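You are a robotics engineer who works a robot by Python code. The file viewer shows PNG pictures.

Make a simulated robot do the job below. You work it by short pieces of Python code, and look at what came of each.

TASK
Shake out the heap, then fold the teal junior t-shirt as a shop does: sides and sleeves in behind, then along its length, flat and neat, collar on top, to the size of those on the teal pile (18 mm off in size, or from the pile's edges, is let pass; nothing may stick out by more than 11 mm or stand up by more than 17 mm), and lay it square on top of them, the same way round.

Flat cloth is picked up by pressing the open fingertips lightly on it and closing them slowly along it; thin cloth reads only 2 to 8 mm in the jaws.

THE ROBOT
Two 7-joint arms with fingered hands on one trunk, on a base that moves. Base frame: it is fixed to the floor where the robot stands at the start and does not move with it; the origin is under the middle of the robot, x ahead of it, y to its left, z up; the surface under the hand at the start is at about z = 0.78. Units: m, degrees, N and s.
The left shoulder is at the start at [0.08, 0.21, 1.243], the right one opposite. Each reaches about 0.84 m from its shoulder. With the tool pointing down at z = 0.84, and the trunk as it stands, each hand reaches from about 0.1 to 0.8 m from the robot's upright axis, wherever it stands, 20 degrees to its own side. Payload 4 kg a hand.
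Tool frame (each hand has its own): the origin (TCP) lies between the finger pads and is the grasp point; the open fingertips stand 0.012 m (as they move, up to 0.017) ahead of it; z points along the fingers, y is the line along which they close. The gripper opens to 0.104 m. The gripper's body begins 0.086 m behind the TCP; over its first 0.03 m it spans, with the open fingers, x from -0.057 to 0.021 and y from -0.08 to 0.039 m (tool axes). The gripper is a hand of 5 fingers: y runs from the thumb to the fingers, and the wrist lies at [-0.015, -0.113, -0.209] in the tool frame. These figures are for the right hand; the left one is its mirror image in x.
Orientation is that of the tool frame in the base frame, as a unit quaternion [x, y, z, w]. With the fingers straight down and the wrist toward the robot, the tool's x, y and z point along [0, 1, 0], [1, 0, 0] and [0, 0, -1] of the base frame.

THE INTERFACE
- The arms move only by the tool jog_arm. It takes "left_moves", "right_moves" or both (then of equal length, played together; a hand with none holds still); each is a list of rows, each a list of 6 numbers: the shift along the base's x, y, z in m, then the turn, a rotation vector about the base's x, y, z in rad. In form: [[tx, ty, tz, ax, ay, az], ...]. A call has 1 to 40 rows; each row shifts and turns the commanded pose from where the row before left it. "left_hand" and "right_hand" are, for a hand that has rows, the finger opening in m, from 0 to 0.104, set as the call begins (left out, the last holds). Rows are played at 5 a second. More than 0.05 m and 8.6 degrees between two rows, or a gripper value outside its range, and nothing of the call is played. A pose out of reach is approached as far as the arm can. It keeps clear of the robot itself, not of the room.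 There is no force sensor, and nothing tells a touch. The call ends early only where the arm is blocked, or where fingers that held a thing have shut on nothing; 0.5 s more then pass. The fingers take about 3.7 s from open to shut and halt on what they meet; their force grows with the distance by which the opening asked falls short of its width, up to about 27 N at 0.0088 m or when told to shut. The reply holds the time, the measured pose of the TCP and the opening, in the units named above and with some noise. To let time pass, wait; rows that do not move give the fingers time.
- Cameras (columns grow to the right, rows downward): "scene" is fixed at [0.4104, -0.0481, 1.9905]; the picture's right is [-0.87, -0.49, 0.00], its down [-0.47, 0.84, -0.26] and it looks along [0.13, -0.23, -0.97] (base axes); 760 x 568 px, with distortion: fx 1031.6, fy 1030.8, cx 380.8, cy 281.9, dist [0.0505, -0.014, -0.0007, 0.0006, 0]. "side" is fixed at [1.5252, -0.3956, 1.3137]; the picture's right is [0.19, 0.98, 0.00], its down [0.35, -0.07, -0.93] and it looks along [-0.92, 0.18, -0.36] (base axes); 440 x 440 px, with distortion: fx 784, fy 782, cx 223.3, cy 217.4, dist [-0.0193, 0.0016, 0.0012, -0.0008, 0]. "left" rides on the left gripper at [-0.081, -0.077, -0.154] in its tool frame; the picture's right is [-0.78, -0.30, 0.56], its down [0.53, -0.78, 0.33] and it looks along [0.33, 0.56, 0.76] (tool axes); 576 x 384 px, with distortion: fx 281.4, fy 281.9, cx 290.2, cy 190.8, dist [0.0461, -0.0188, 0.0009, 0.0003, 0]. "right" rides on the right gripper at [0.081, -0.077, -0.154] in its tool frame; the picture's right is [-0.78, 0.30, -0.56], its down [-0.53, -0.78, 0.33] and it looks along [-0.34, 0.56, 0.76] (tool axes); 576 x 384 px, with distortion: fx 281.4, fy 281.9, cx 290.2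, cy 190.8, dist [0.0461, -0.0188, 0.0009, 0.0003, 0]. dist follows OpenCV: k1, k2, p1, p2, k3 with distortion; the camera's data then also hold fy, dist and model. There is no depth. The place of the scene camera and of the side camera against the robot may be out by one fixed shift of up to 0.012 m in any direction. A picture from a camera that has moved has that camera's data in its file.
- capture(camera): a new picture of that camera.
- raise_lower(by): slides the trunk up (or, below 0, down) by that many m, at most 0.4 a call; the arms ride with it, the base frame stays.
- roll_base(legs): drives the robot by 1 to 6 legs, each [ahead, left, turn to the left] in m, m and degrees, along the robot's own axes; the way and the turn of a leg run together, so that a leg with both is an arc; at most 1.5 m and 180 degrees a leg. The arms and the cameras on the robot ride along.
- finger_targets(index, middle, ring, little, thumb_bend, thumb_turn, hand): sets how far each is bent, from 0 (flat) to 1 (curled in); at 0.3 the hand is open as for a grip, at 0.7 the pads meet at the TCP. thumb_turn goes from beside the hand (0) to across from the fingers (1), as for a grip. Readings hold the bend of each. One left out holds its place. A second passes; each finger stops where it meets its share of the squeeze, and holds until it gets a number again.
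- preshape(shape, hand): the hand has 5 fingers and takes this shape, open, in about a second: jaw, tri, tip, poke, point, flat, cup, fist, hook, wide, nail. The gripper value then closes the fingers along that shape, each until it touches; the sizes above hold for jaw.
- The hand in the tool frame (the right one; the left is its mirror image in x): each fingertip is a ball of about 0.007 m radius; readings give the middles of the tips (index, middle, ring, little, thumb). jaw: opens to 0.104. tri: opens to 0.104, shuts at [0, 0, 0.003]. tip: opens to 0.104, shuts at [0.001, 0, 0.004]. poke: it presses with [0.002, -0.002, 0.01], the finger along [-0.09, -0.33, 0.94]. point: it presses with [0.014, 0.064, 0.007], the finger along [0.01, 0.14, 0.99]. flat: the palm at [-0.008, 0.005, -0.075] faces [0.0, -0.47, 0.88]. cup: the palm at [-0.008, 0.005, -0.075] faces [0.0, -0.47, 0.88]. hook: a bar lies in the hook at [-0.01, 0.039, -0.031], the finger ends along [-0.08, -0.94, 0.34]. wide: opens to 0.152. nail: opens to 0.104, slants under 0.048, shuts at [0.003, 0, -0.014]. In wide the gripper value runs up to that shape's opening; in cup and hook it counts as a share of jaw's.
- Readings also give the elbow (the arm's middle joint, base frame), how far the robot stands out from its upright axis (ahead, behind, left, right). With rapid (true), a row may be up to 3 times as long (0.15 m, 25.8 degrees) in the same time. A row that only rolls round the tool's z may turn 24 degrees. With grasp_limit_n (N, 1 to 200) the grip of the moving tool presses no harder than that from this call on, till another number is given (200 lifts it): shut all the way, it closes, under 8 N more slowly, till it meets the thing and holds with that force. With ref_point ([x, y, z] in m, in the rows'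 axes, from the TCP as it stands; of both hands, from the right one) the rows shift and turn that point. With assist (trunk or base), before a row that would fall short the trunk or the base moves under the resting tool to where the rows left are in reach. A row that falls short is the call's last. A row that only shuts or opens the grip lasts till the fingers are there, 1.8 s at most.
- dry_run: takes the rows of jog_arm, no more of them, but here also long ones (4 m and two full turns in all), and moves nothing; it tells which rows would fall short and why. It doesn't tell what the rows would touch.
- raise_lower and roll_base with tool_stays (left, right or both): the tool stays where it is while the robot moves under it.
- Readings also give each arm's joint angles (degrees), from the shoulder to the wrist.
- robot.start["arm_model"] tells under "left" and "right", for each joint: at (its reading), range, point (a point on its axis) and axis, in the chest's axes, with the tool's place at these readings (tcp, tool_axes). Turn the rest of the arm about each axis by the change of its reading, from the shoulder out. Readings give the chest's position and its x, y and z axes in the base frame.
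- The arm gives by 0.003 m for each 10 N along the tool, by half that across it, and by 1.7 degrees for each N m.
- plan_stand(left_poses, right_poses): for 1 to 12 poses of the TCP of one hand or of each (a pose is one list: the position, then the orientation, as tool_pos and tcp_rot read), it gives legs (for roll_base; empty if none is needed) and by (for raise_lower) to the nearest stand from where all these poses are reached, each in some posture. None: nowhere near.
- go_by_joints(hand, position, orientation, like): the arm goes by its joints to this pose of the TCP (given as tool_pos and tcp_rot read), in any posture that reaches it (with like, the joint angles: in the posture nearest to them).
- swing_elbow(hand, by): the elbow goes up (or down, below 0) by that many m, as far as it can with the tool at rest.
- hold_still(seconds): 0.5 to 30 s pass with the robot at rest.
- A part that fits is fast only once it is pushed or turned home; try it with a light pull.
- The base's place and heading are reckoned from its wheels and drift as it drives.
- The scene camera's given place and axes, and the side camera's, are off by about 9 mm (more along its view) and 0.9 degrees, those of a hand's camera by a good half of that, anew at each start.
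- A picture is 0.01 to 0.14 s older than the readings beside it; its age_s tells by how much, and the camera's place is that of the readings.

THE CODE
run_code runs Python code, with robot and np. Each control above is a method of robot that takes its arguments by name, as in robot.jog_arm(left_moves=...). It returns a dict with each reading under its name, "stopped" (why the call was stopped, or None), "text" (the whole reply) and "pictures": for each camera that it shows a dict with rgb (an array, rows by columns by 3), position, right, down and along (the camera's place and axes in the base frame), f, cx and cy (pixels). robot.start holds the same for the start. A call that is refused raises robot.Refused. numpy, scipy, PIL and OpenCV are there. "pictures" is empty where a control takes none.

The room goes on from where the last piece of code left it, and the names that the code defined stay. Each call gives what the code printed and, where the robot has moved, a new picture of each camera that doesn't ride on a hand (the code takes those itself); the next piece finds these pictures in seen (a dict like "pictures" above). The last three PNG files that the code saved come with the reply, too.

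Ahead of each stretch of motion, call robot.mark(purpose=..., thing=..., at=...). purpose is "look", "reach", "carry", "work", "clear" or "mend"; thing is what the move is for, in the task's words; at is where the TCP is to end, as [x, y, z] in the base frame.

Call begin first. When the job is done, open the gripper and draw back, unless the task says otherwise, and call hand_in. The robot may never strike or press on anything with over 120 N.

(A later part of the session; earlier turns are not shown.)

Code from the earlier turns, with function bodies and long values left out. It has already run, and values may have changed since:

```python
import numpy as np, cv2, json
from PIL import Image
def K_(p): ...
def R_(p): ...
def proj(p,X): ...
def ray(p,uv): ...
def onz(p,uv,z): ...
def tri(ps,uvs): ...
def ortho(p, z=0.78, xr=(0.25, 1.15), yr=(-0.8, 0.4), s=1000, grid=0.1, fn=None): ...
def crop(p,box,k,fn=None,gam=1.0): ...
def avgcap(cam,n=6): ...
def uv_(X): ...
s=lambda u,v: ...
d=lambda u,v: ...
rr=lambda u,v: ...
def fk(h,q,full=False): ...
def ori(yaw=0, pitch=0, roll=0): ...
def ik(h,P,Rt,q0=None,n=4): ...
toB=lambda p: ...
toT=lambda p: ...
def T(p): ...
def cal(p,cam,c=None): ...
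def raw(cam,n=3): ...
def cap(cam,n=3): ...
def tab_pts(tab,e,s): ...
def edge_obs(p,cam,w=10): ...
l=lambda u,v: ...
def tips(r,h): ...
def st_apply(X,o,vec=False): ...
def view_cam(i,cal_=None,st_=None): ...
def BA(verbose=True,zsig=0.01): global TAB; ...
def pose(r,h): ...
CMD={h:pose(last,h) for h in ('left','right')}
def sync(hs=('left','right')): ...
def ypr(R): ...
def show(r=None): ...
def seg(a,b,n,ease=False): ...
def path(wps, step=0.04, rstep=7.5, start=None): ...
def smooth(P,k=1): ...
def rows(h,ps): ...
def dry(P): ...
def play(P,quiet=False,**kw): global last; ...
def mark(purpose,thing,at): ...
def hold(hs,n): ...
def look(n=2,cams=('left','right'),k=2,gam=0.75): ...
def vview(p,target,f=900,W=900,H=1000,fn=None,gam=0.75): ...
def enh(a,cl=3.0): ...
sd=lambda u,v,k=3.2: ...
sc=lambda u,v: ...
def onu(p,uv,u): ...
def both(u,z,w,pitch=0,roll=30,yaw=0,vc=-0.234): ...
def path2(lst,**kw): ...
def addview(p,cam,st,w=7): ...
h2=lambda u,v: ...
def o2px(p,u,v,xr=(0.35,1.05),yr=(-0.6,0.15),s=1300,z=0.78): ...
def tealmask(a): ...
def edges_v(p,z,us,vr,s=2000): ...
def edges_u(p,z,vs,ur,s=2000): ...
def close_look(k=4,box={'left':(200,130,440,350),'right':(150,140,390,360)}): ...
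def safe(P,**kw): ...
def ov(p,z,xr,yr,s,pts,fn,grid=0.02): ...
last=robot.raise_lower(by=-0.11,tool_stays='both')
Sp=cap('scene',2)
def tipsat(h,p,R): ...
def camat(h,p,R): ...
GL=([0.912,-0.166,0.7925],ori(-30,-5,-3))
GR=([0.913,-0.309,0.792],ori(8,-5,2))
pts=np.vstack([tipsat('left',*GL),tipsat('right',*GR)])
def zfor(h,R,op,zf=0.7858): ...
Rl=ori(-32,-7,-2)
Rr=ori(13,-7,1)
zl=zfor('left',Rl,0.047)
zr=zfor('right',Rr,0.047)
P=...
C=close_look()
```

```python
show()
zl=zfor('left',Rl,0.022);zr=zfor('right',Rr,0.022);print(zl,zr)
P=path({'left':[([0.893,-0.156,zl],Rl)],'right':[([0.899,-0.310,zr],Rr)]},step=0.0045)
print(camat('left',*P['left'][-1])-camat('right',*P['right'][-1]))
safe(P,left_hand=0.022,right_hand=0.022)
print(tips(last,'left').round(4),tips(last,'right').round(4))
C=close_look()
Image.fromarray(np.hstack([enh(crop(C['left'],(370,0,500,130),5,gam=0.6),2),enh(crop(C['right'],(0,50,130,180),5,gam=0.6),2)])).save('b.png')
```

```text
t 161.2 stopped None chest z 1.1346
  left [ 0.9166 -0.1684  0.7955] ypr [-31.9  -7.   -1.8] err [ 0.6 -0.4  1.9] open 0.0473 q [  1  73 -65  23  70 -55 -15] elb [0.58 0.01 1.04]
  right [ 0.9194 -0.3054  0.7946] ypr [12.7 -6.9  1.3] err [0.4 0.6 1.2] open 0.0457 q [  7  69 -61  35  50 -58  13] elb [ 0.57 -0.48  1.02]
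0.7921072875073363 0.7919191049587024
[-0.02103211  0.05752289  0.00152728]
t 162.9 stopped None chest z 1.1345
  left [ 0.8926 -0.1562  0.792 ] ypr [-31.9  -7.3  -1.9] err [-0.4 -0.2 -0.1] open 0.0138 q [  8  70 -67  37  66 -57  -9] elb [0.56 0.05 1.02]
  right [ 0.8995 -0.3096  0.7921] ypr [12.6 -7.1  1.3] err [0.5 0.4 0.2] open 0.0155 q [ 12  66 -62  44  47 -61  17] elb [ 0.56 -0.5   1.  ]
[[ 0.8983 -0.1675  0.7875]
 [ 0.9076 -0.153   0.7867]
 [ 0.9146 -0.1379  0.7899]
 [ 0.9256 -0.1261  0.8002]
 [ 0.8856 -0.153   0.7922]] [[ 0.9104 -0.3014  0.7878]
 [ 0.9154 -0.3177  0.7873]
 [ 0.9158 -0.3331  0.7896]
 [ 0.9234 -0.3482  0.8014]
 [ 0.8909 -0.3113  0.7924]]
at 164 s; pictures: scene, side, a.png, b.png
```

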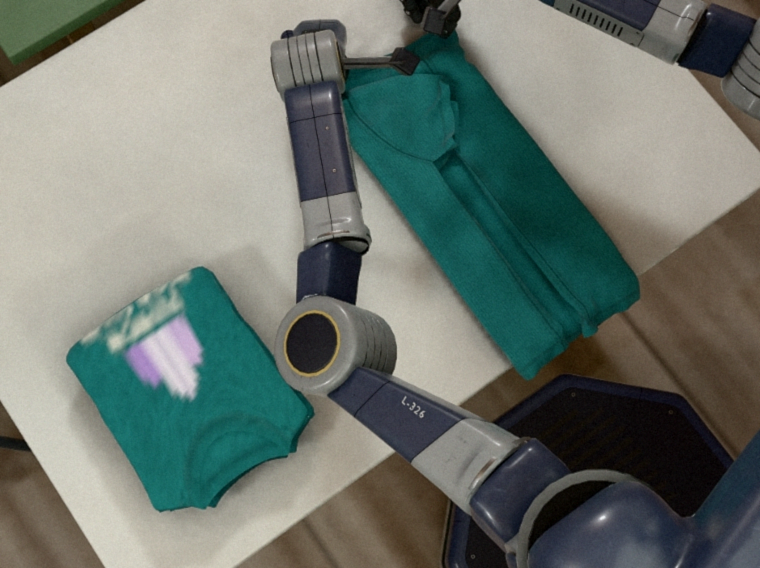

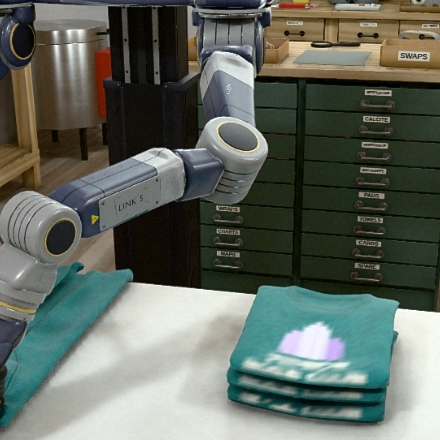

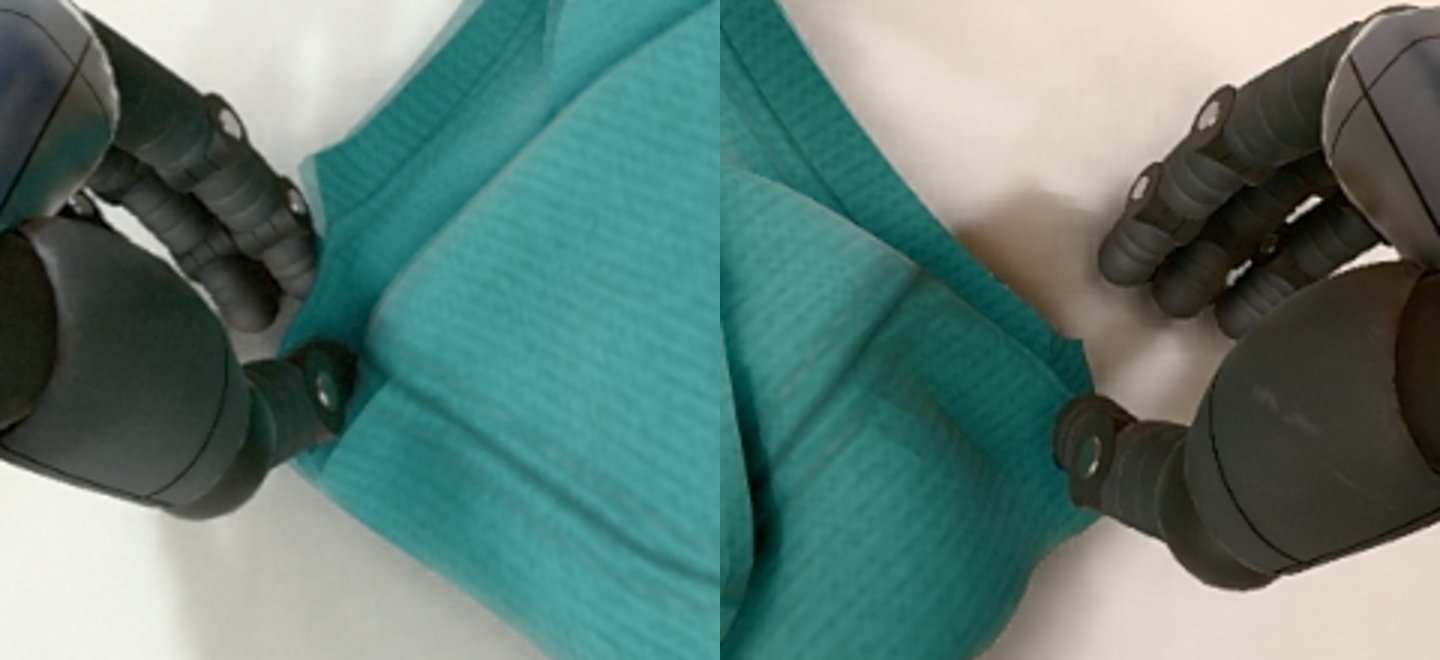

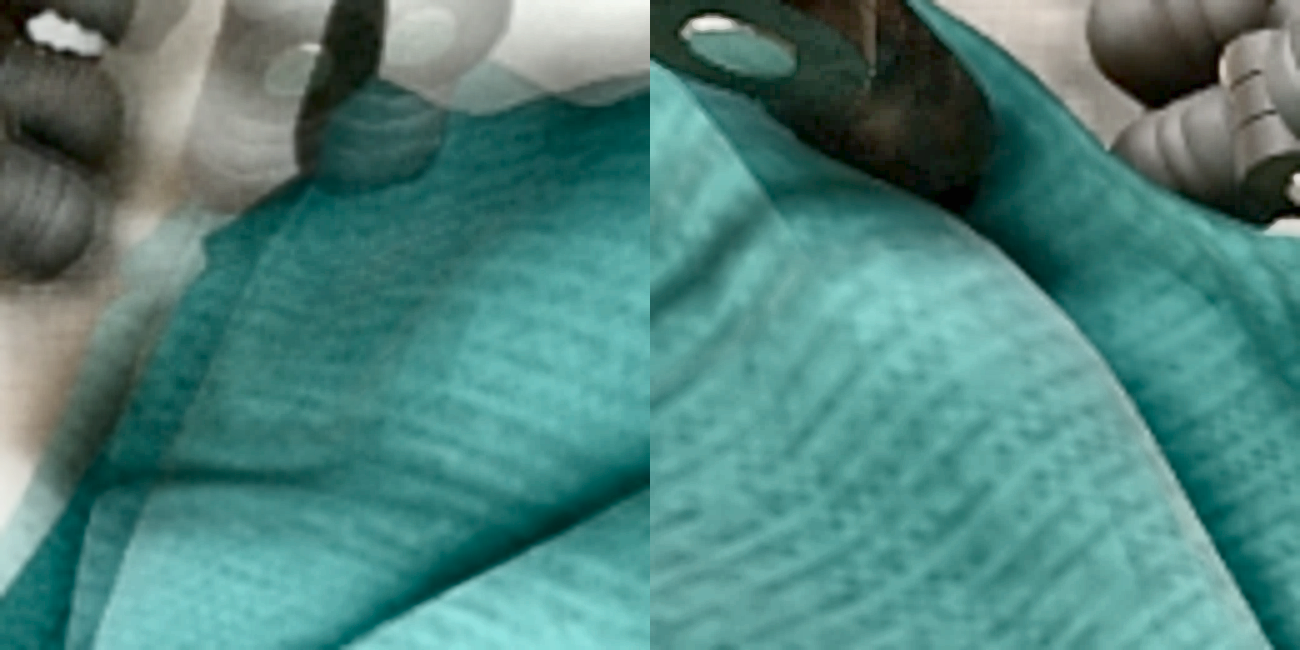

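```python
C=look(2,('left','right'))
Sp=cap('scene',2);ortho(Sp,z=0.785,xr=(0.35,1.05),yr=(-0.6,0.15),s=1300,grid=0.05,fn='c.png');
```

```text
at 164 s; pictures: a.png, b.png, c.png
```

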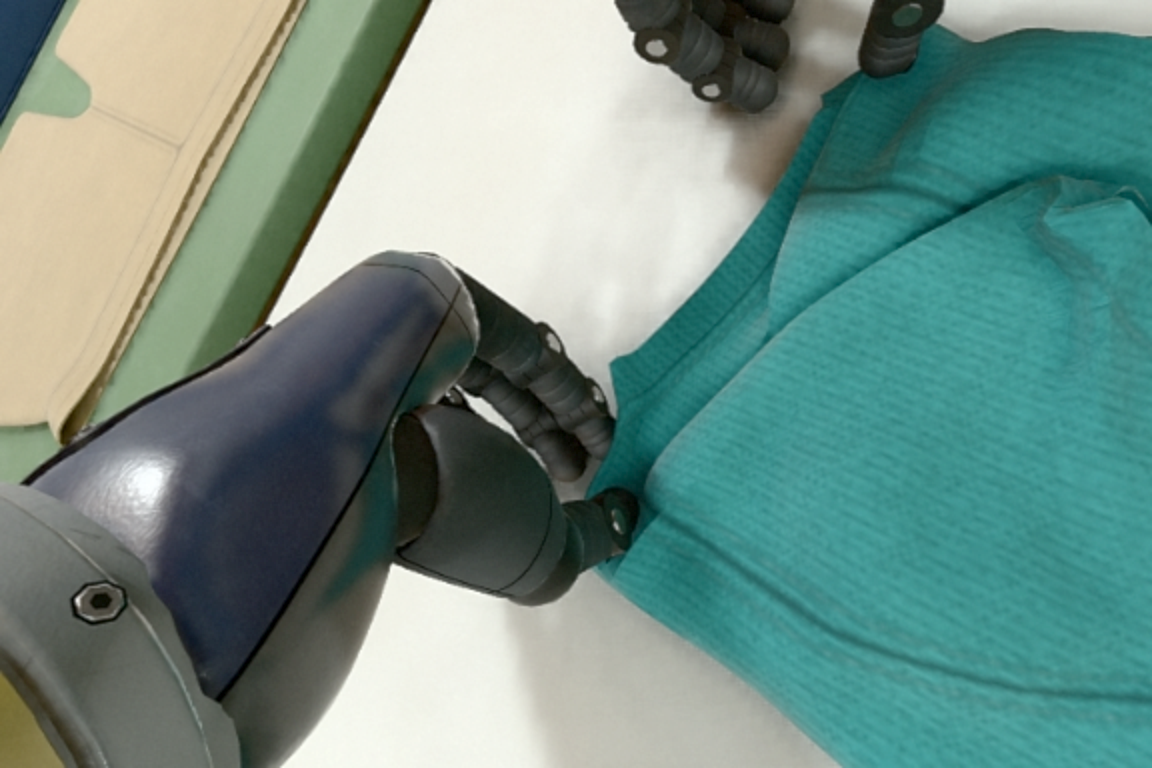

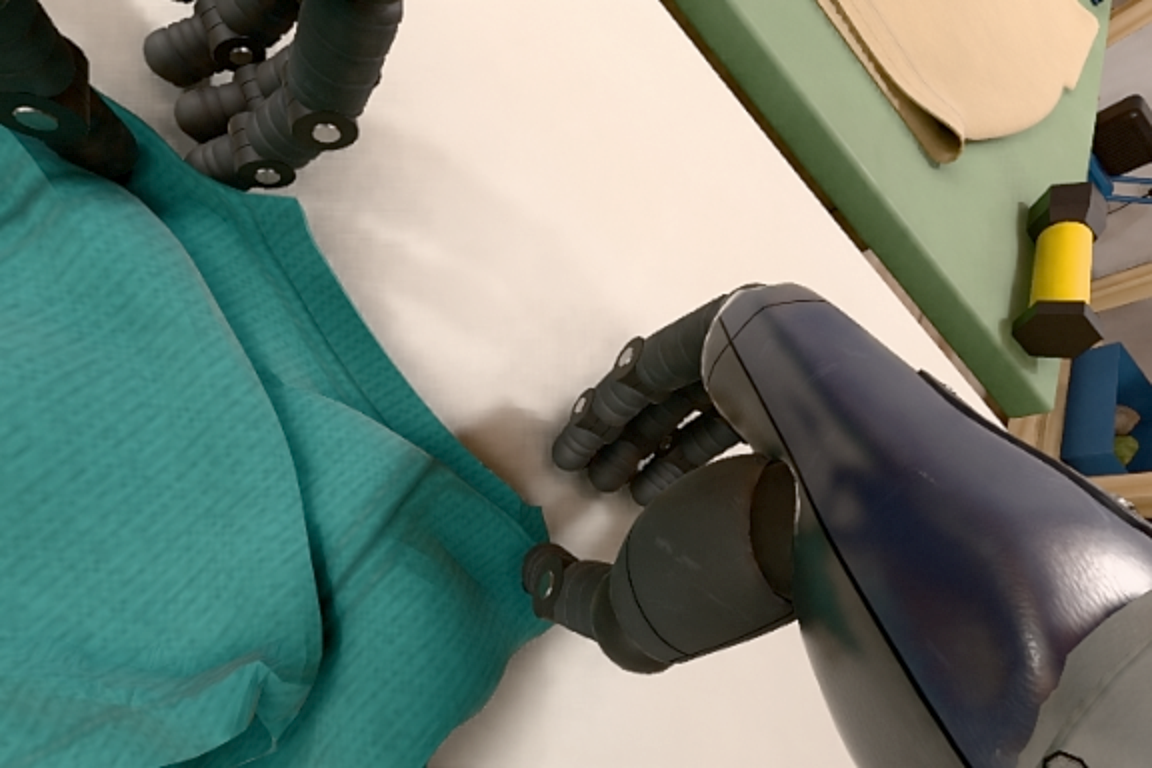

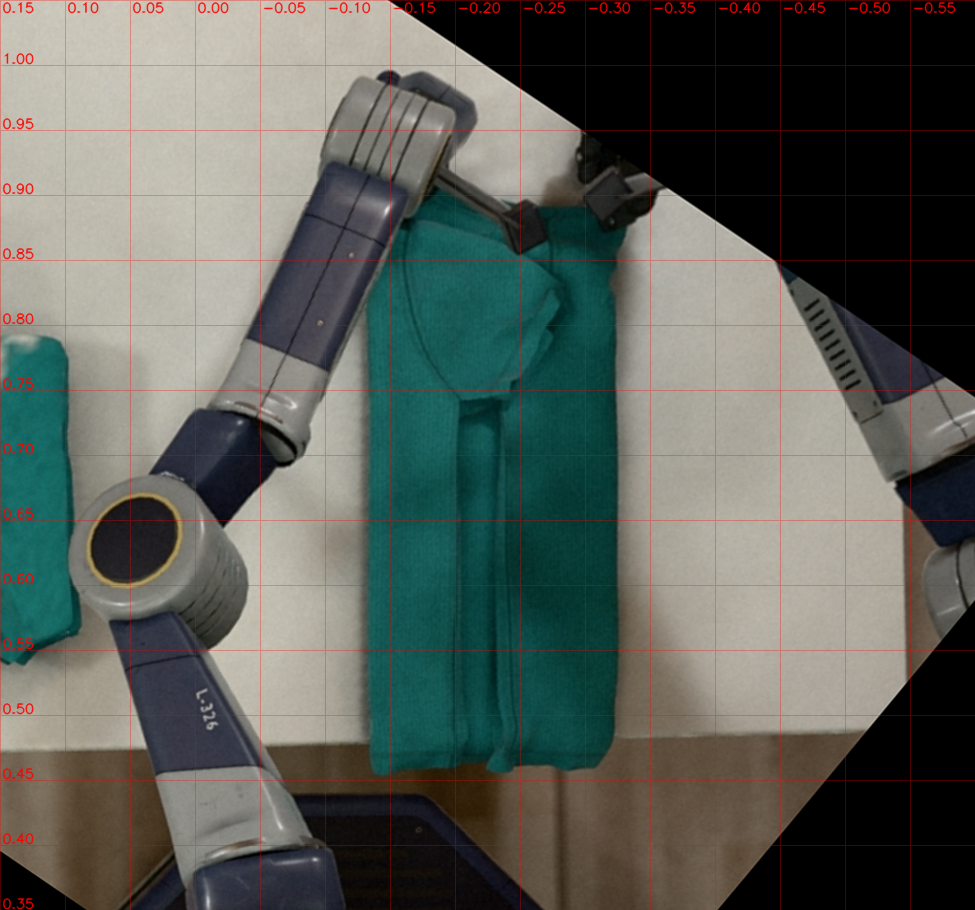

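```python
mark('mend','shoulder corners of the teal t-shirt',[0.875,-0.31,0.793])
Rl=ori(-32,-4,-2);Rr=ori(13,-4,1)
P=path({'left':[([0.897,-0.157,0.806],Rl),([0.893,-0.153,0.828],Rl)],'right':[([0.903,-0.310,0.806],Rr),([0.893,-0.311,0.828],Rr)]},step=0.009)
play(P)
for h in ('left','right'):
    last=robot.finger_targets(index=0.46,middle=0.46,ring=0.44,little=0.44,thumb_bend=0.68,hand=h)
show();print(last['left_fingertips'],last['left_bend']);print(last['right_fingertips'],last['right_bend'])
C=look(2,('left','right'))
```

```text
t 165.2 stopped None chest z 1.1345
  left [ 0.8927 -0.1527  0.8272] ypr [-32.   -4.4  -1.7] err [-0.3  0.3 -0.8] open 0.0185 q [ 12  70 -66  45  64 -59  -6] elb [0.56 0.07 1.03]
  right [ 0.893  -0.3114  0.8264] ypr [12.7 -4.   1.3] err [-0.  -0.4 -1.6] open 0.0206 q [ 16  66 -62  54  44 -64  20] elb [ 0.55 -0.52  1.  ]
t 167.9 stopped None chest z 1.1345
  left [ 0.8928 -0.1529  0.8268] ypr [-32.   -4.4  -1.8] err [-0.2  0.1 -1.2] open 0.0347 q [ 12  70 -66  45  64 -59  -6] elb [0.56 0.07 1.03]
  right [ 0.8931 -0.3112  0.8262] ypr [12.7 -4.   1.3] err [ 0.1 -0.2 -1.8] open 0.0342 q [ 16  66 -62  54  44 -64  20] elb [ 0.55 -0.52  1.  ]
[[-0.0064, 0.0374, 0.0034], [0.0109, 0.0383, 0.004], [0.0273, 0.0405, 0.0001], [0.0427, 0.0429, -0.0128], [-0.0012, -0.0115, 0.0026]] [0.46, 0.46, 0.44, 0.43, 0.69, 1.0]
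[[0.0057, 0.0377, 0.0034], [-0.0111, 0.0377, 0.004], [-0.0271, 0.0408, 0.0007], [-0.0416, 0.0387, -0.0114], [0.0008, -0.0109, 0.0031]] [0.46, 0.46, 0.44, 0.47, 0.69, 1.0]
at 168 s; pictures: scene, side, a.png, b.png
```

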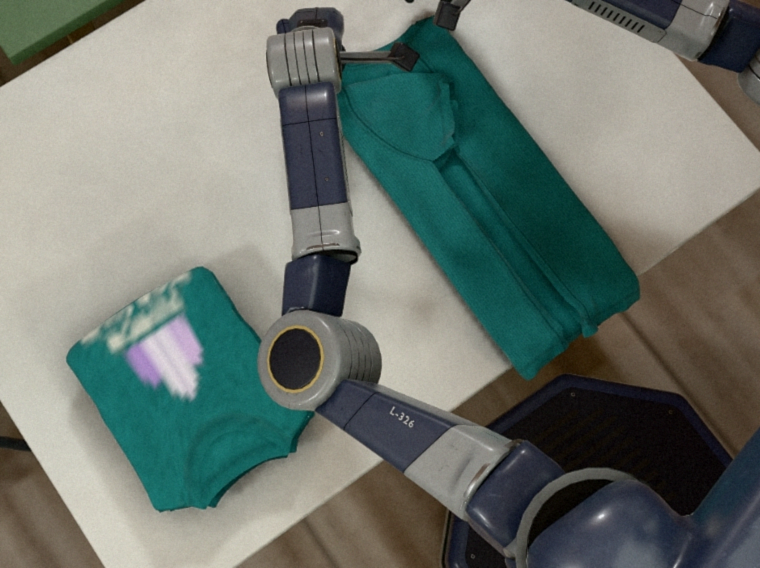

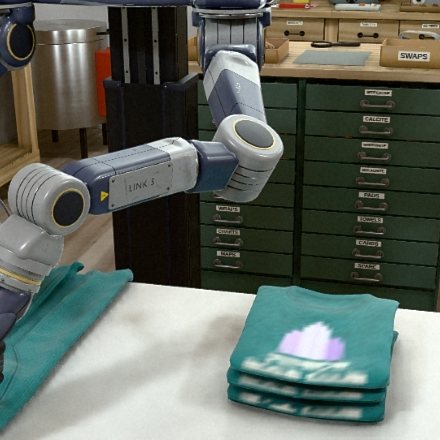

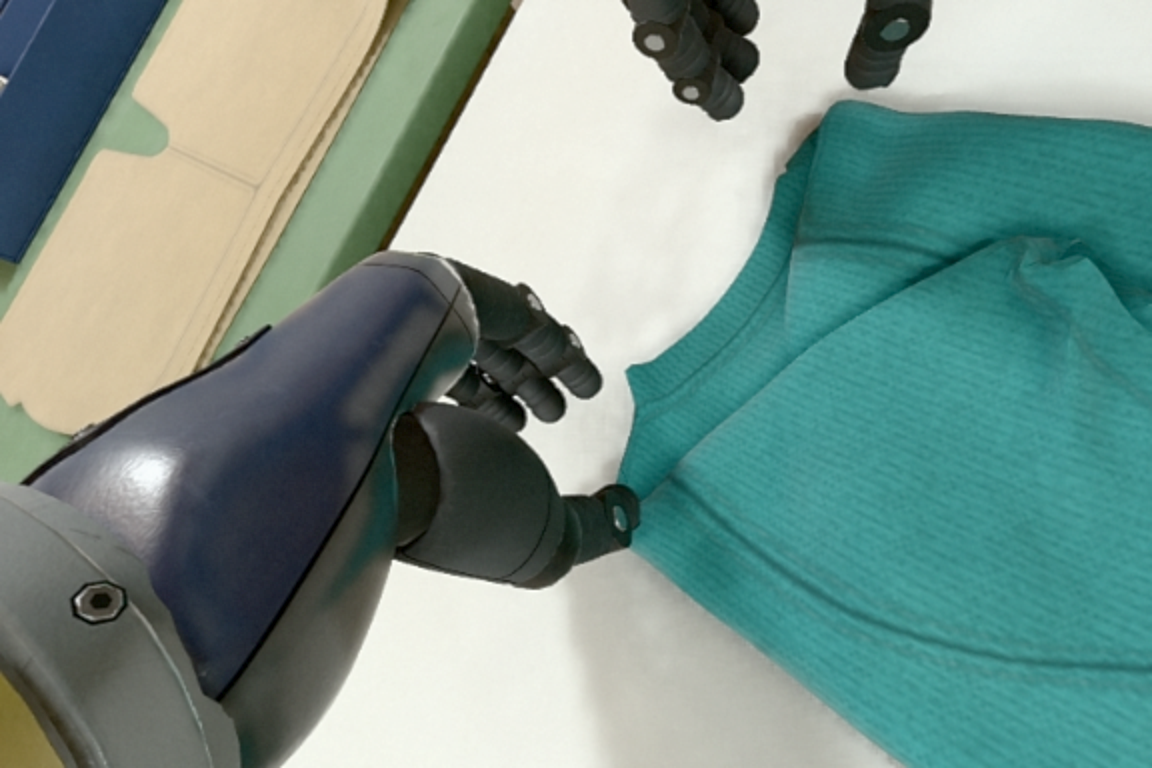

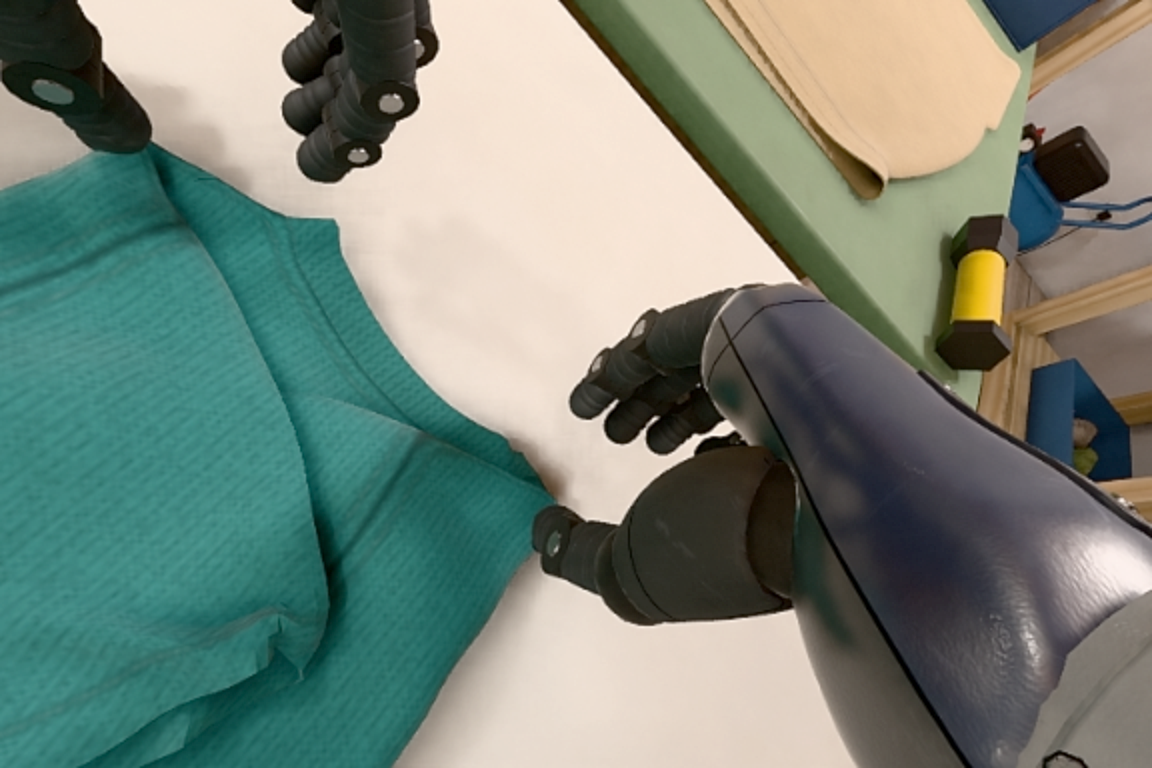

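```python
for a,b in [((626,371),(335,219)),((838,101),(556,500)),((795,240),(421,432)),((672,472),(185,222))]: print(tri([C['left'],C['right']],[h2(*a),h2(*b)]))
GL=([0.885,-0.154,0.7935],ori(-30,-4,-2));GR=([0.881,-0.309,0.7935],ori(11,-4,1))
pts=np.vstack([tipsat('left',*GL),tipsat('right',*GR)]);print(pts.round(4))
print(camat('left',*GL)-camat('right',*GR))
ov(C['left'],0.788,(0.82,0.97),(-0.35,-0.10),4500,pts,'a.png');ov(C['right'],0.788,(0.82,0.97),(-0.35,-0.10),4500,pts,'b.png')
```

```text
(array([ 0.91986161, -0.19050214,  0.80279348]), [2.2425681352182035e-05, 2.242568135214548e-05])
(array([ 0.8994822 , -0.31459129,  0.80124568]), [0.0009070784068773759, 0.0009070784068775147])
(array([ 0.88683186, -0.26132092,  0.79788888]), [0.0006098737212600424, 0.0006098737212598539])
(array([ 0.88578681, -0.16567538,  0.79638149]), [0.0004562962035459343, 0.0004562962035454283])
[[ 0.9138 -0.1783  0.7877]
 [ 0.9232 -0.1637  0.7865]
 [ 0.9336 -0.1507  0.7896]
 [ 0.9443 -0.1386  0.8018]
 [ 0.8743 -0.1493  0.7918]
 [ 0.9166 -0.2962  0.7876]
 [ 0.9197 -0.3127  0.7867]
 [ 0.9261 -0.3278  0.7895]
 [ 0.9276 -0.3425  0.8014]
 [ 0.87   -0.3103  0.7912]]
[-0.01113938  0.05856605  0.00134057]
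at 168 s; pictures: a.png, b.png
```

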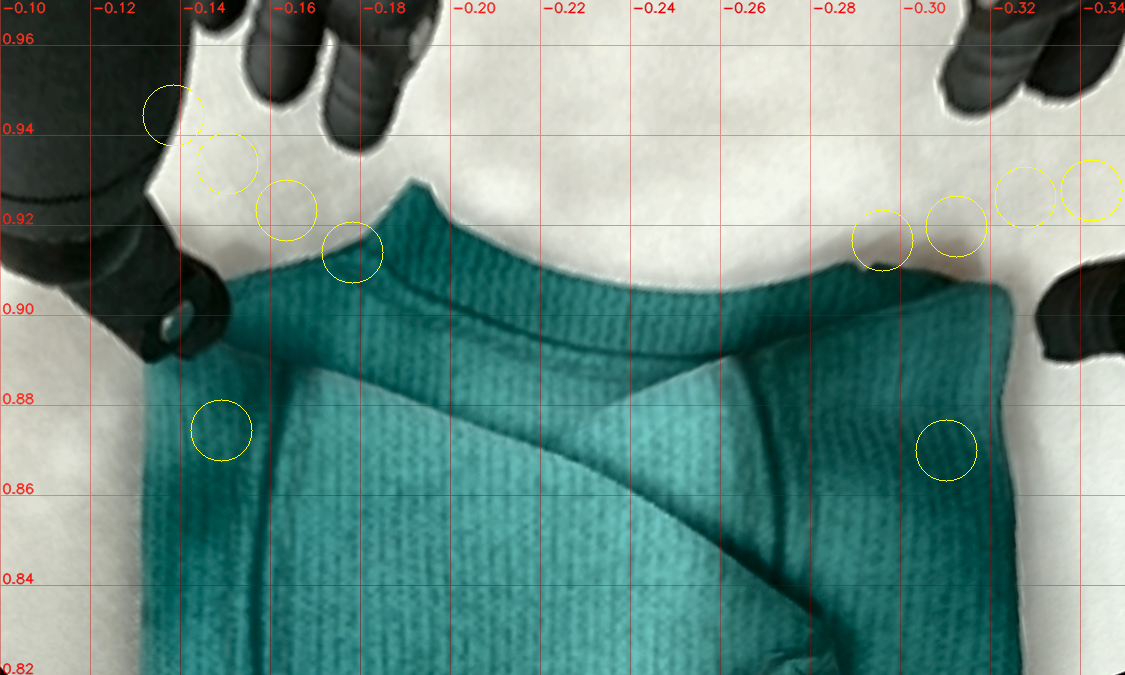

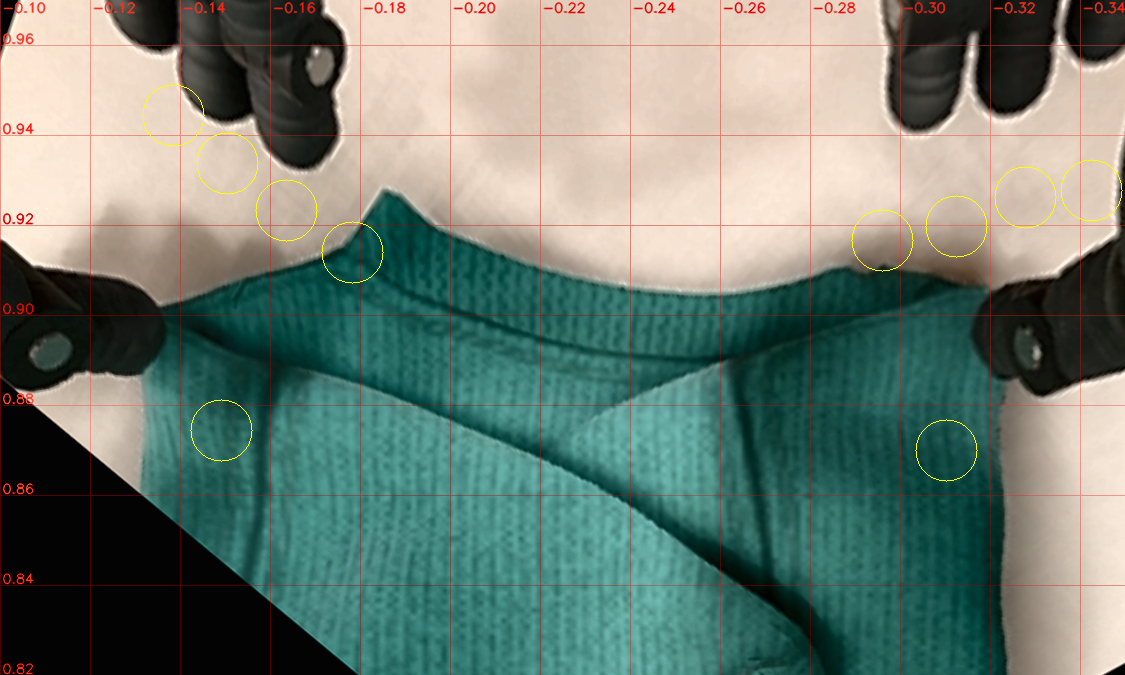

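```python
for h in ('left','right'):
    last=robot.finger_targets(index=0.41,middle=0.42,hand=h)
mark('reach','shoulder corners of the teal t-shirt',[0.880,-0.309,0.792])
Rl=ori(-30,-3,-1.5);Rr=ori(11,-3,1)
P=path({'left':[([0.884,-0.154,0.803],Rl),([0.884,-0.154,0.7918],Rl)],'right':[([0.880,-0.308,0.803],Rr),([0.880,-0.308,0.7918],Rr)]},step=[0.01,0.004])
safe(P)
print(tips(last,'left').round(4),tips(last,'right').round(4))
C=look(2,('left','right'))
```

```text
t 171.4 stopped None chest z 1.1333
  left [ 0.8835 -0.1543  0.7946] ypr [-29.8  -2.8  -1.3] err [-0.5 -0.3  2.8] open 0.0408 q [ 14  67 -70  48  61 -54   0] elb [0.55 0.08 1.01]
  right [ 0.8797 -0.3074  0.794 ] ypr [10.9 -2.8  1. ] err [-0.3  0.6  2.2] open 0.0406 q [ 17  62 -66  57  40 -61  26] elb [ 0.54 -0.52  0.98]
[[ 0.9196 -0.1817  0.7881]
 [ 0.9265 -0.1654  0.7885]
 [ 0.9321 -0.1507  0.7919]
 [ 0.9436 -0.1386  0.8043]
 [ 0.8737 -0.1493  0.7921]] [[ 0.9225 -0.2923  0.788 ]
 [ 0.9236 -0.3101  0.7879]
 [ 0.9248 -0.3263  0.7908]
 [ 0.9292 -0.3402  0.8036]
 [ 0.8697 -0.3092  0.7914]]
at 171 s; pictures: scene, side, a.png, b.png
```

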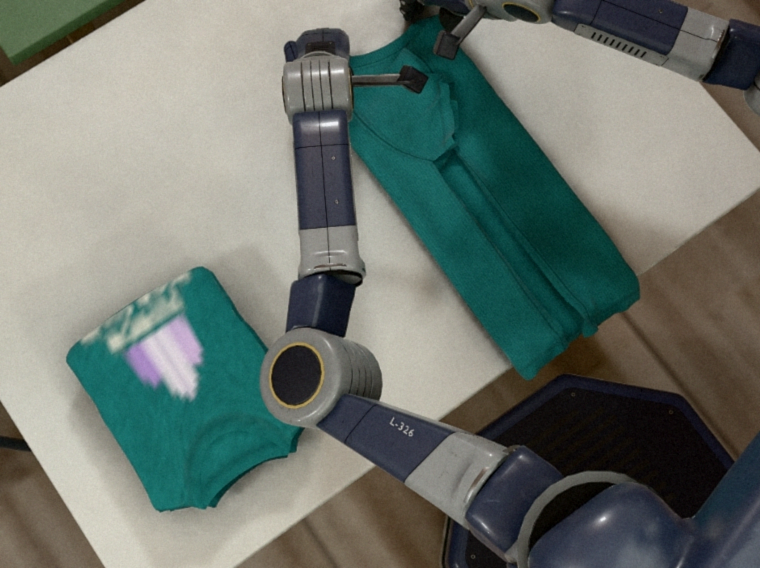

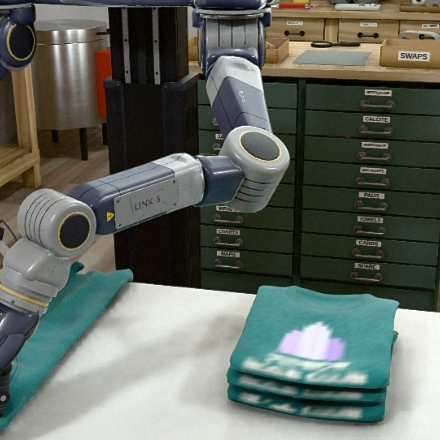

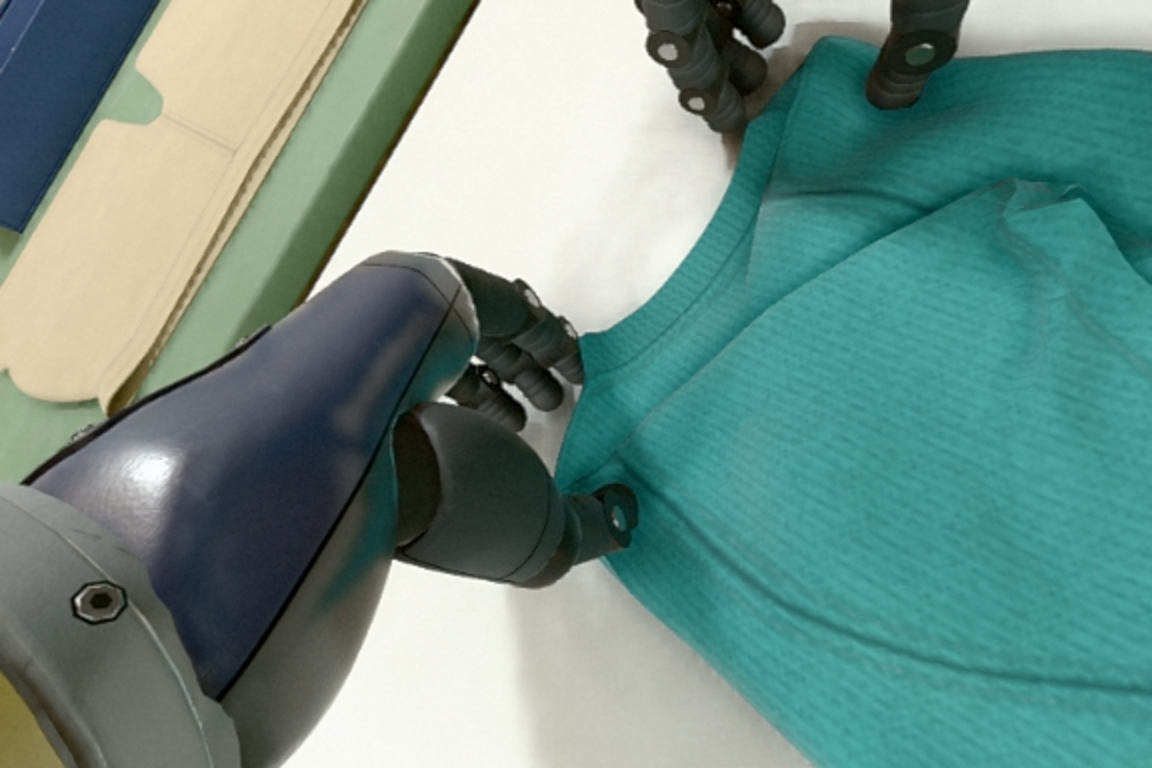

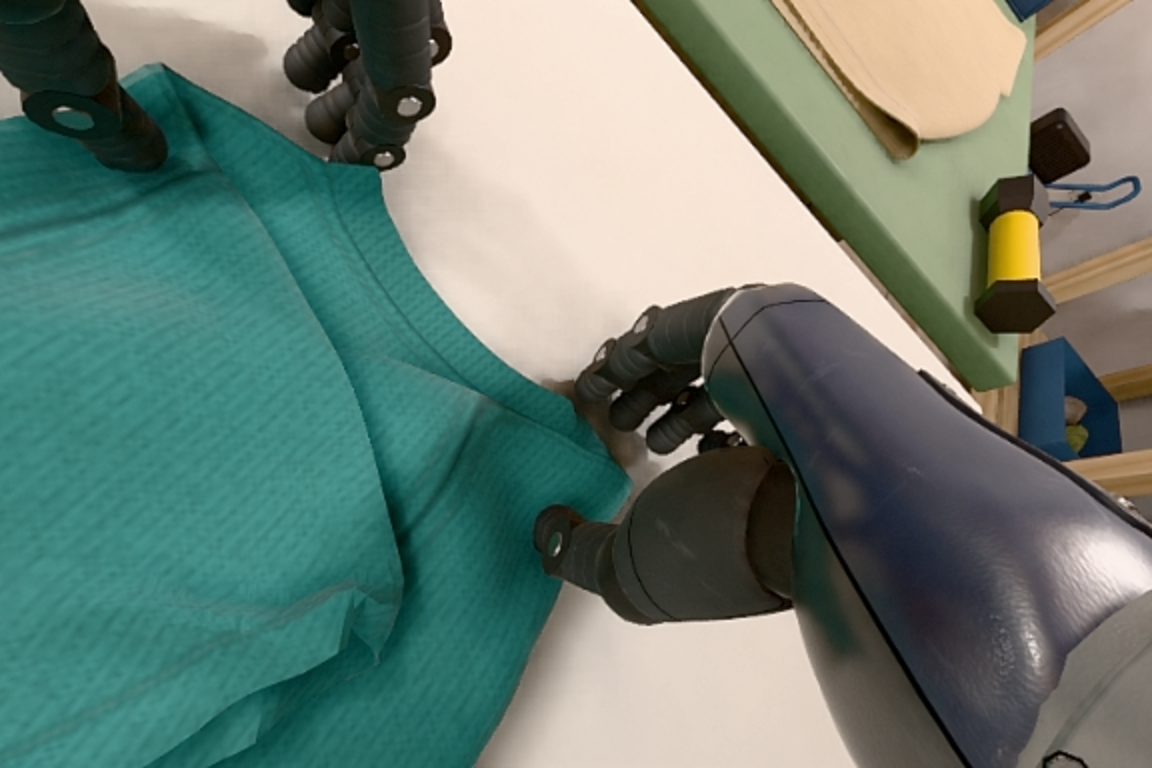

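```python
for h in ('left','right'):
    last=robot.finger_targets(index=0.74,middle=0.74,ring=0.70,little=0.70,hand=h)
show();print(last['left_fingertips'],last['left_bend']);print(last['right_fingertips'],last['right_bend'])
C=look(1,('left','right'))
```

```text
t 174.4 stopped None chest z 1.1331
  left [ 0.8844 -0.1548  0.7945] ypr [-29.8  -2.8  -1.4] err [ 0.4 -0.8  2.7] open 0.0019 q [ 14  67 -70  48  61 -54  -1] elb [0.55 0.08 1.01]
  right [ 0.8806 -0.3067  0.7942] ypr [10.9 -2.9  1.1] err [0.6 1.3 2.4] open 0.0031 q [ 17  62 -66  57  41 -61  26] elb [ 0.54 -0.52  0.99]
[[-0.0056, 0.0026, 0.0009], [0.0112, 0.029, 0.0037], [0.0272, 0.0076, 0.0004], [0.0436, 0.0102, -0.0119], [0.0003, -0.0127, 0.0038]] [0.72, 0.53, 0.7, 0.7, 0.68, 1.0]
[[0.0057, 0.0049, 0.0008], [-0.0105, 0.0303, 0.0041], [-0.0268, 0.0078, 0.0002], [-0.0434, 0.0116, -0.0108], [-0.0001, -0.0119, 0.0035]] [0.72, 0.52, 0.69, 0.68, 0.68, 1.0]
at 174 s; pictures: scene, side, a.png, b.png
```

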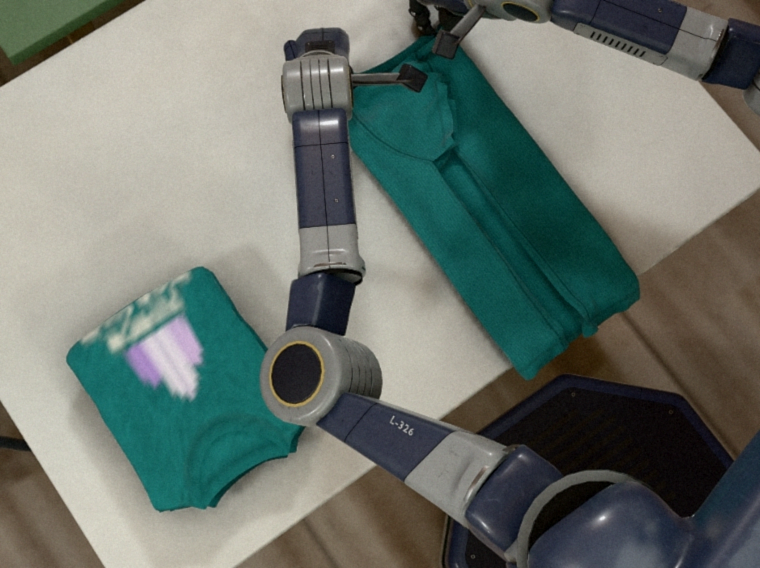

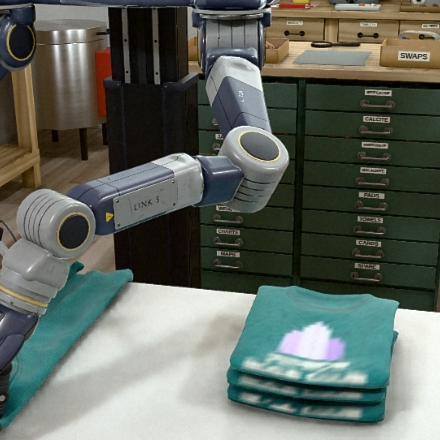

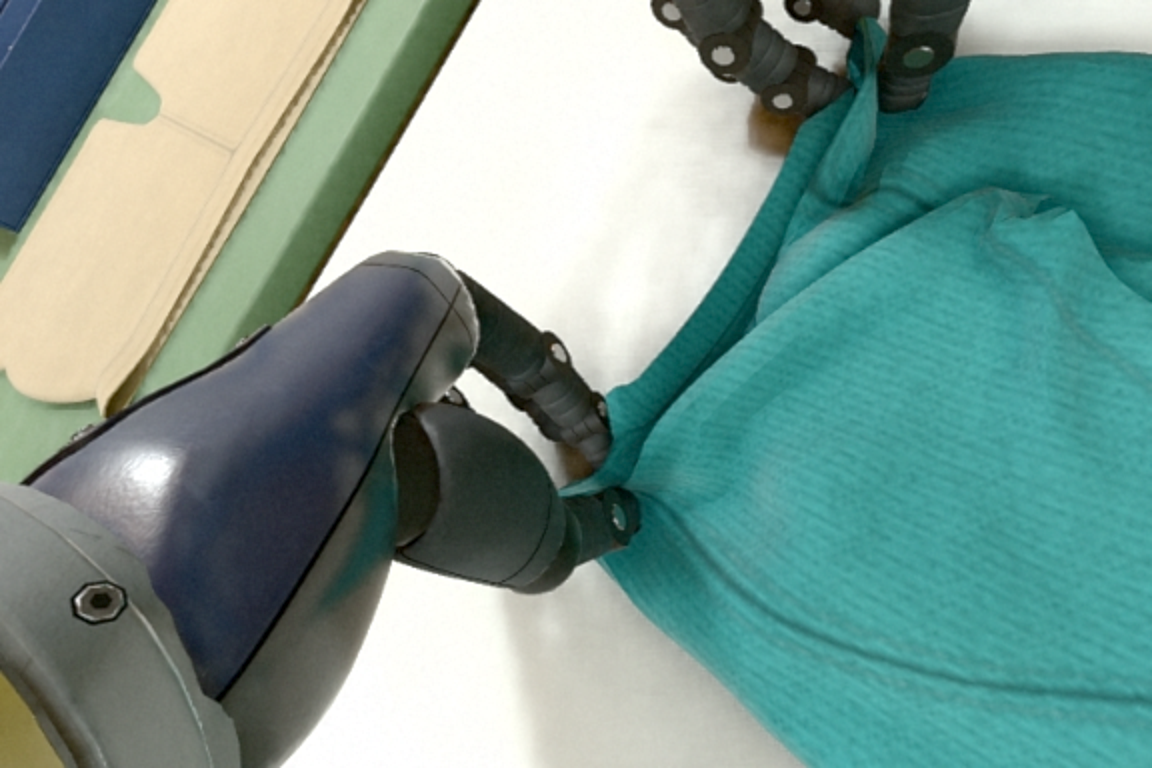

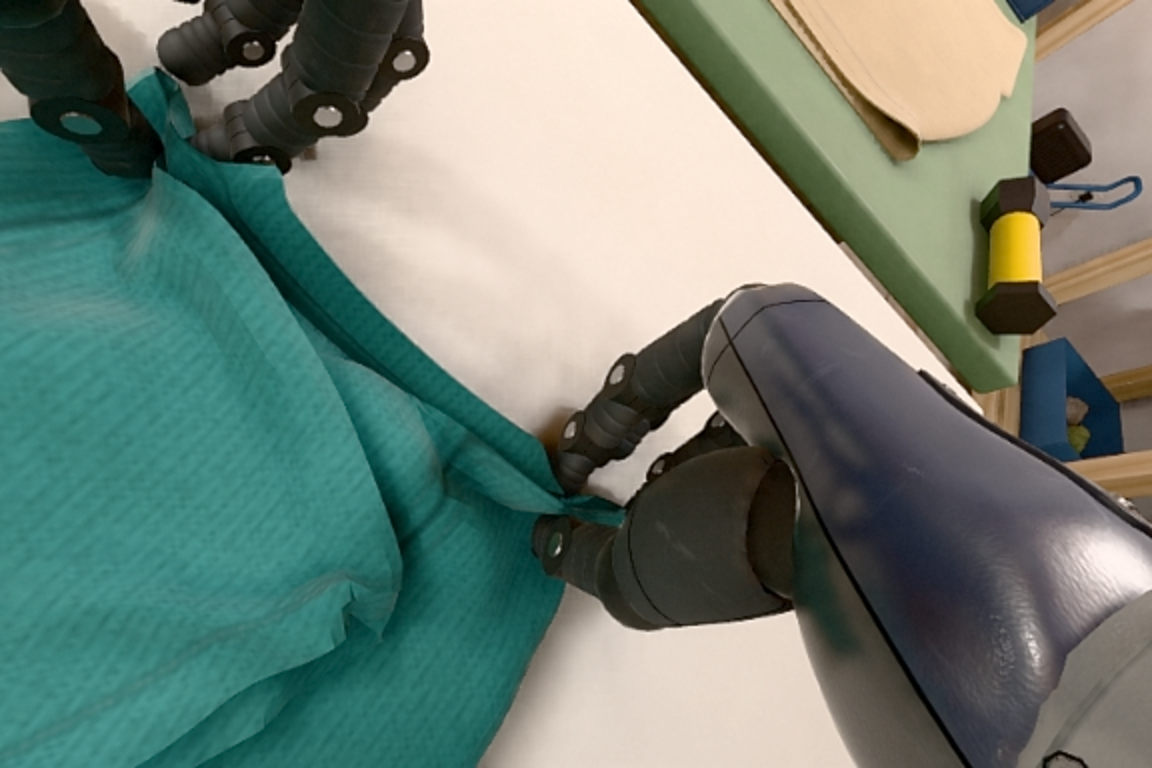

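```python
P=path({'left':[([0.884,-0.154,0.7950],None)],'right':[([0.880,-0.308,0.7948],None)]},step=0.002)
P={h:P[h]+[P[h][-1]]*5 for h in P}
play(P,left_hand=0.0,right_hand=0.0)
print(last['left_fingertips'],last['left_bend']);print(last['right_fingertips'],last['right_bend'])
C=look(1,('left','right'))
```

```text
t 176.4 stopped None chest z 1.1331
  left [ 0.8836 -0.1539  0.7955] ypr [-29.8  -3.   -1.5] err [-0.4  0.1  0.5] open 0.0 q [ 14  67 -70  48  61 -55   0] elb [0.55 0.08 1.01]
  right [ 0.8798 -0.3077  0.794 ] ypr [10.9 -3.1  1. ] err [-0.2  0.3 -0.8] open 0.0036 q [ 17  62 -66  57  40 -61  26] elb [ 0.54 -0.52  0.98]
[[-0.0058, 0.0131, 0.0047], [0.011, 0.0082, 0.0061], [0.0269, 0.0008, 0.0], [0.0415, 0.0016, -0.013], [0.0004, -0.0046, 0.0039]] [0.65, 0.68, 0.72, 0.72, 0.7, 1.0]
[[0.0061, 0.0124, 0.0045], [-0.0111, 0.0029, 0.0049], [-0.027, -0.0006, -0.0002], [-0.0431, 0.0012, -0.0119], [0.001, -0.0121, 0.0029]] [0.66, 0.71, 0.72, 0.72, 0.67, 1.0]
at 178 s; pictures: scene, side, a.png, b.png
```

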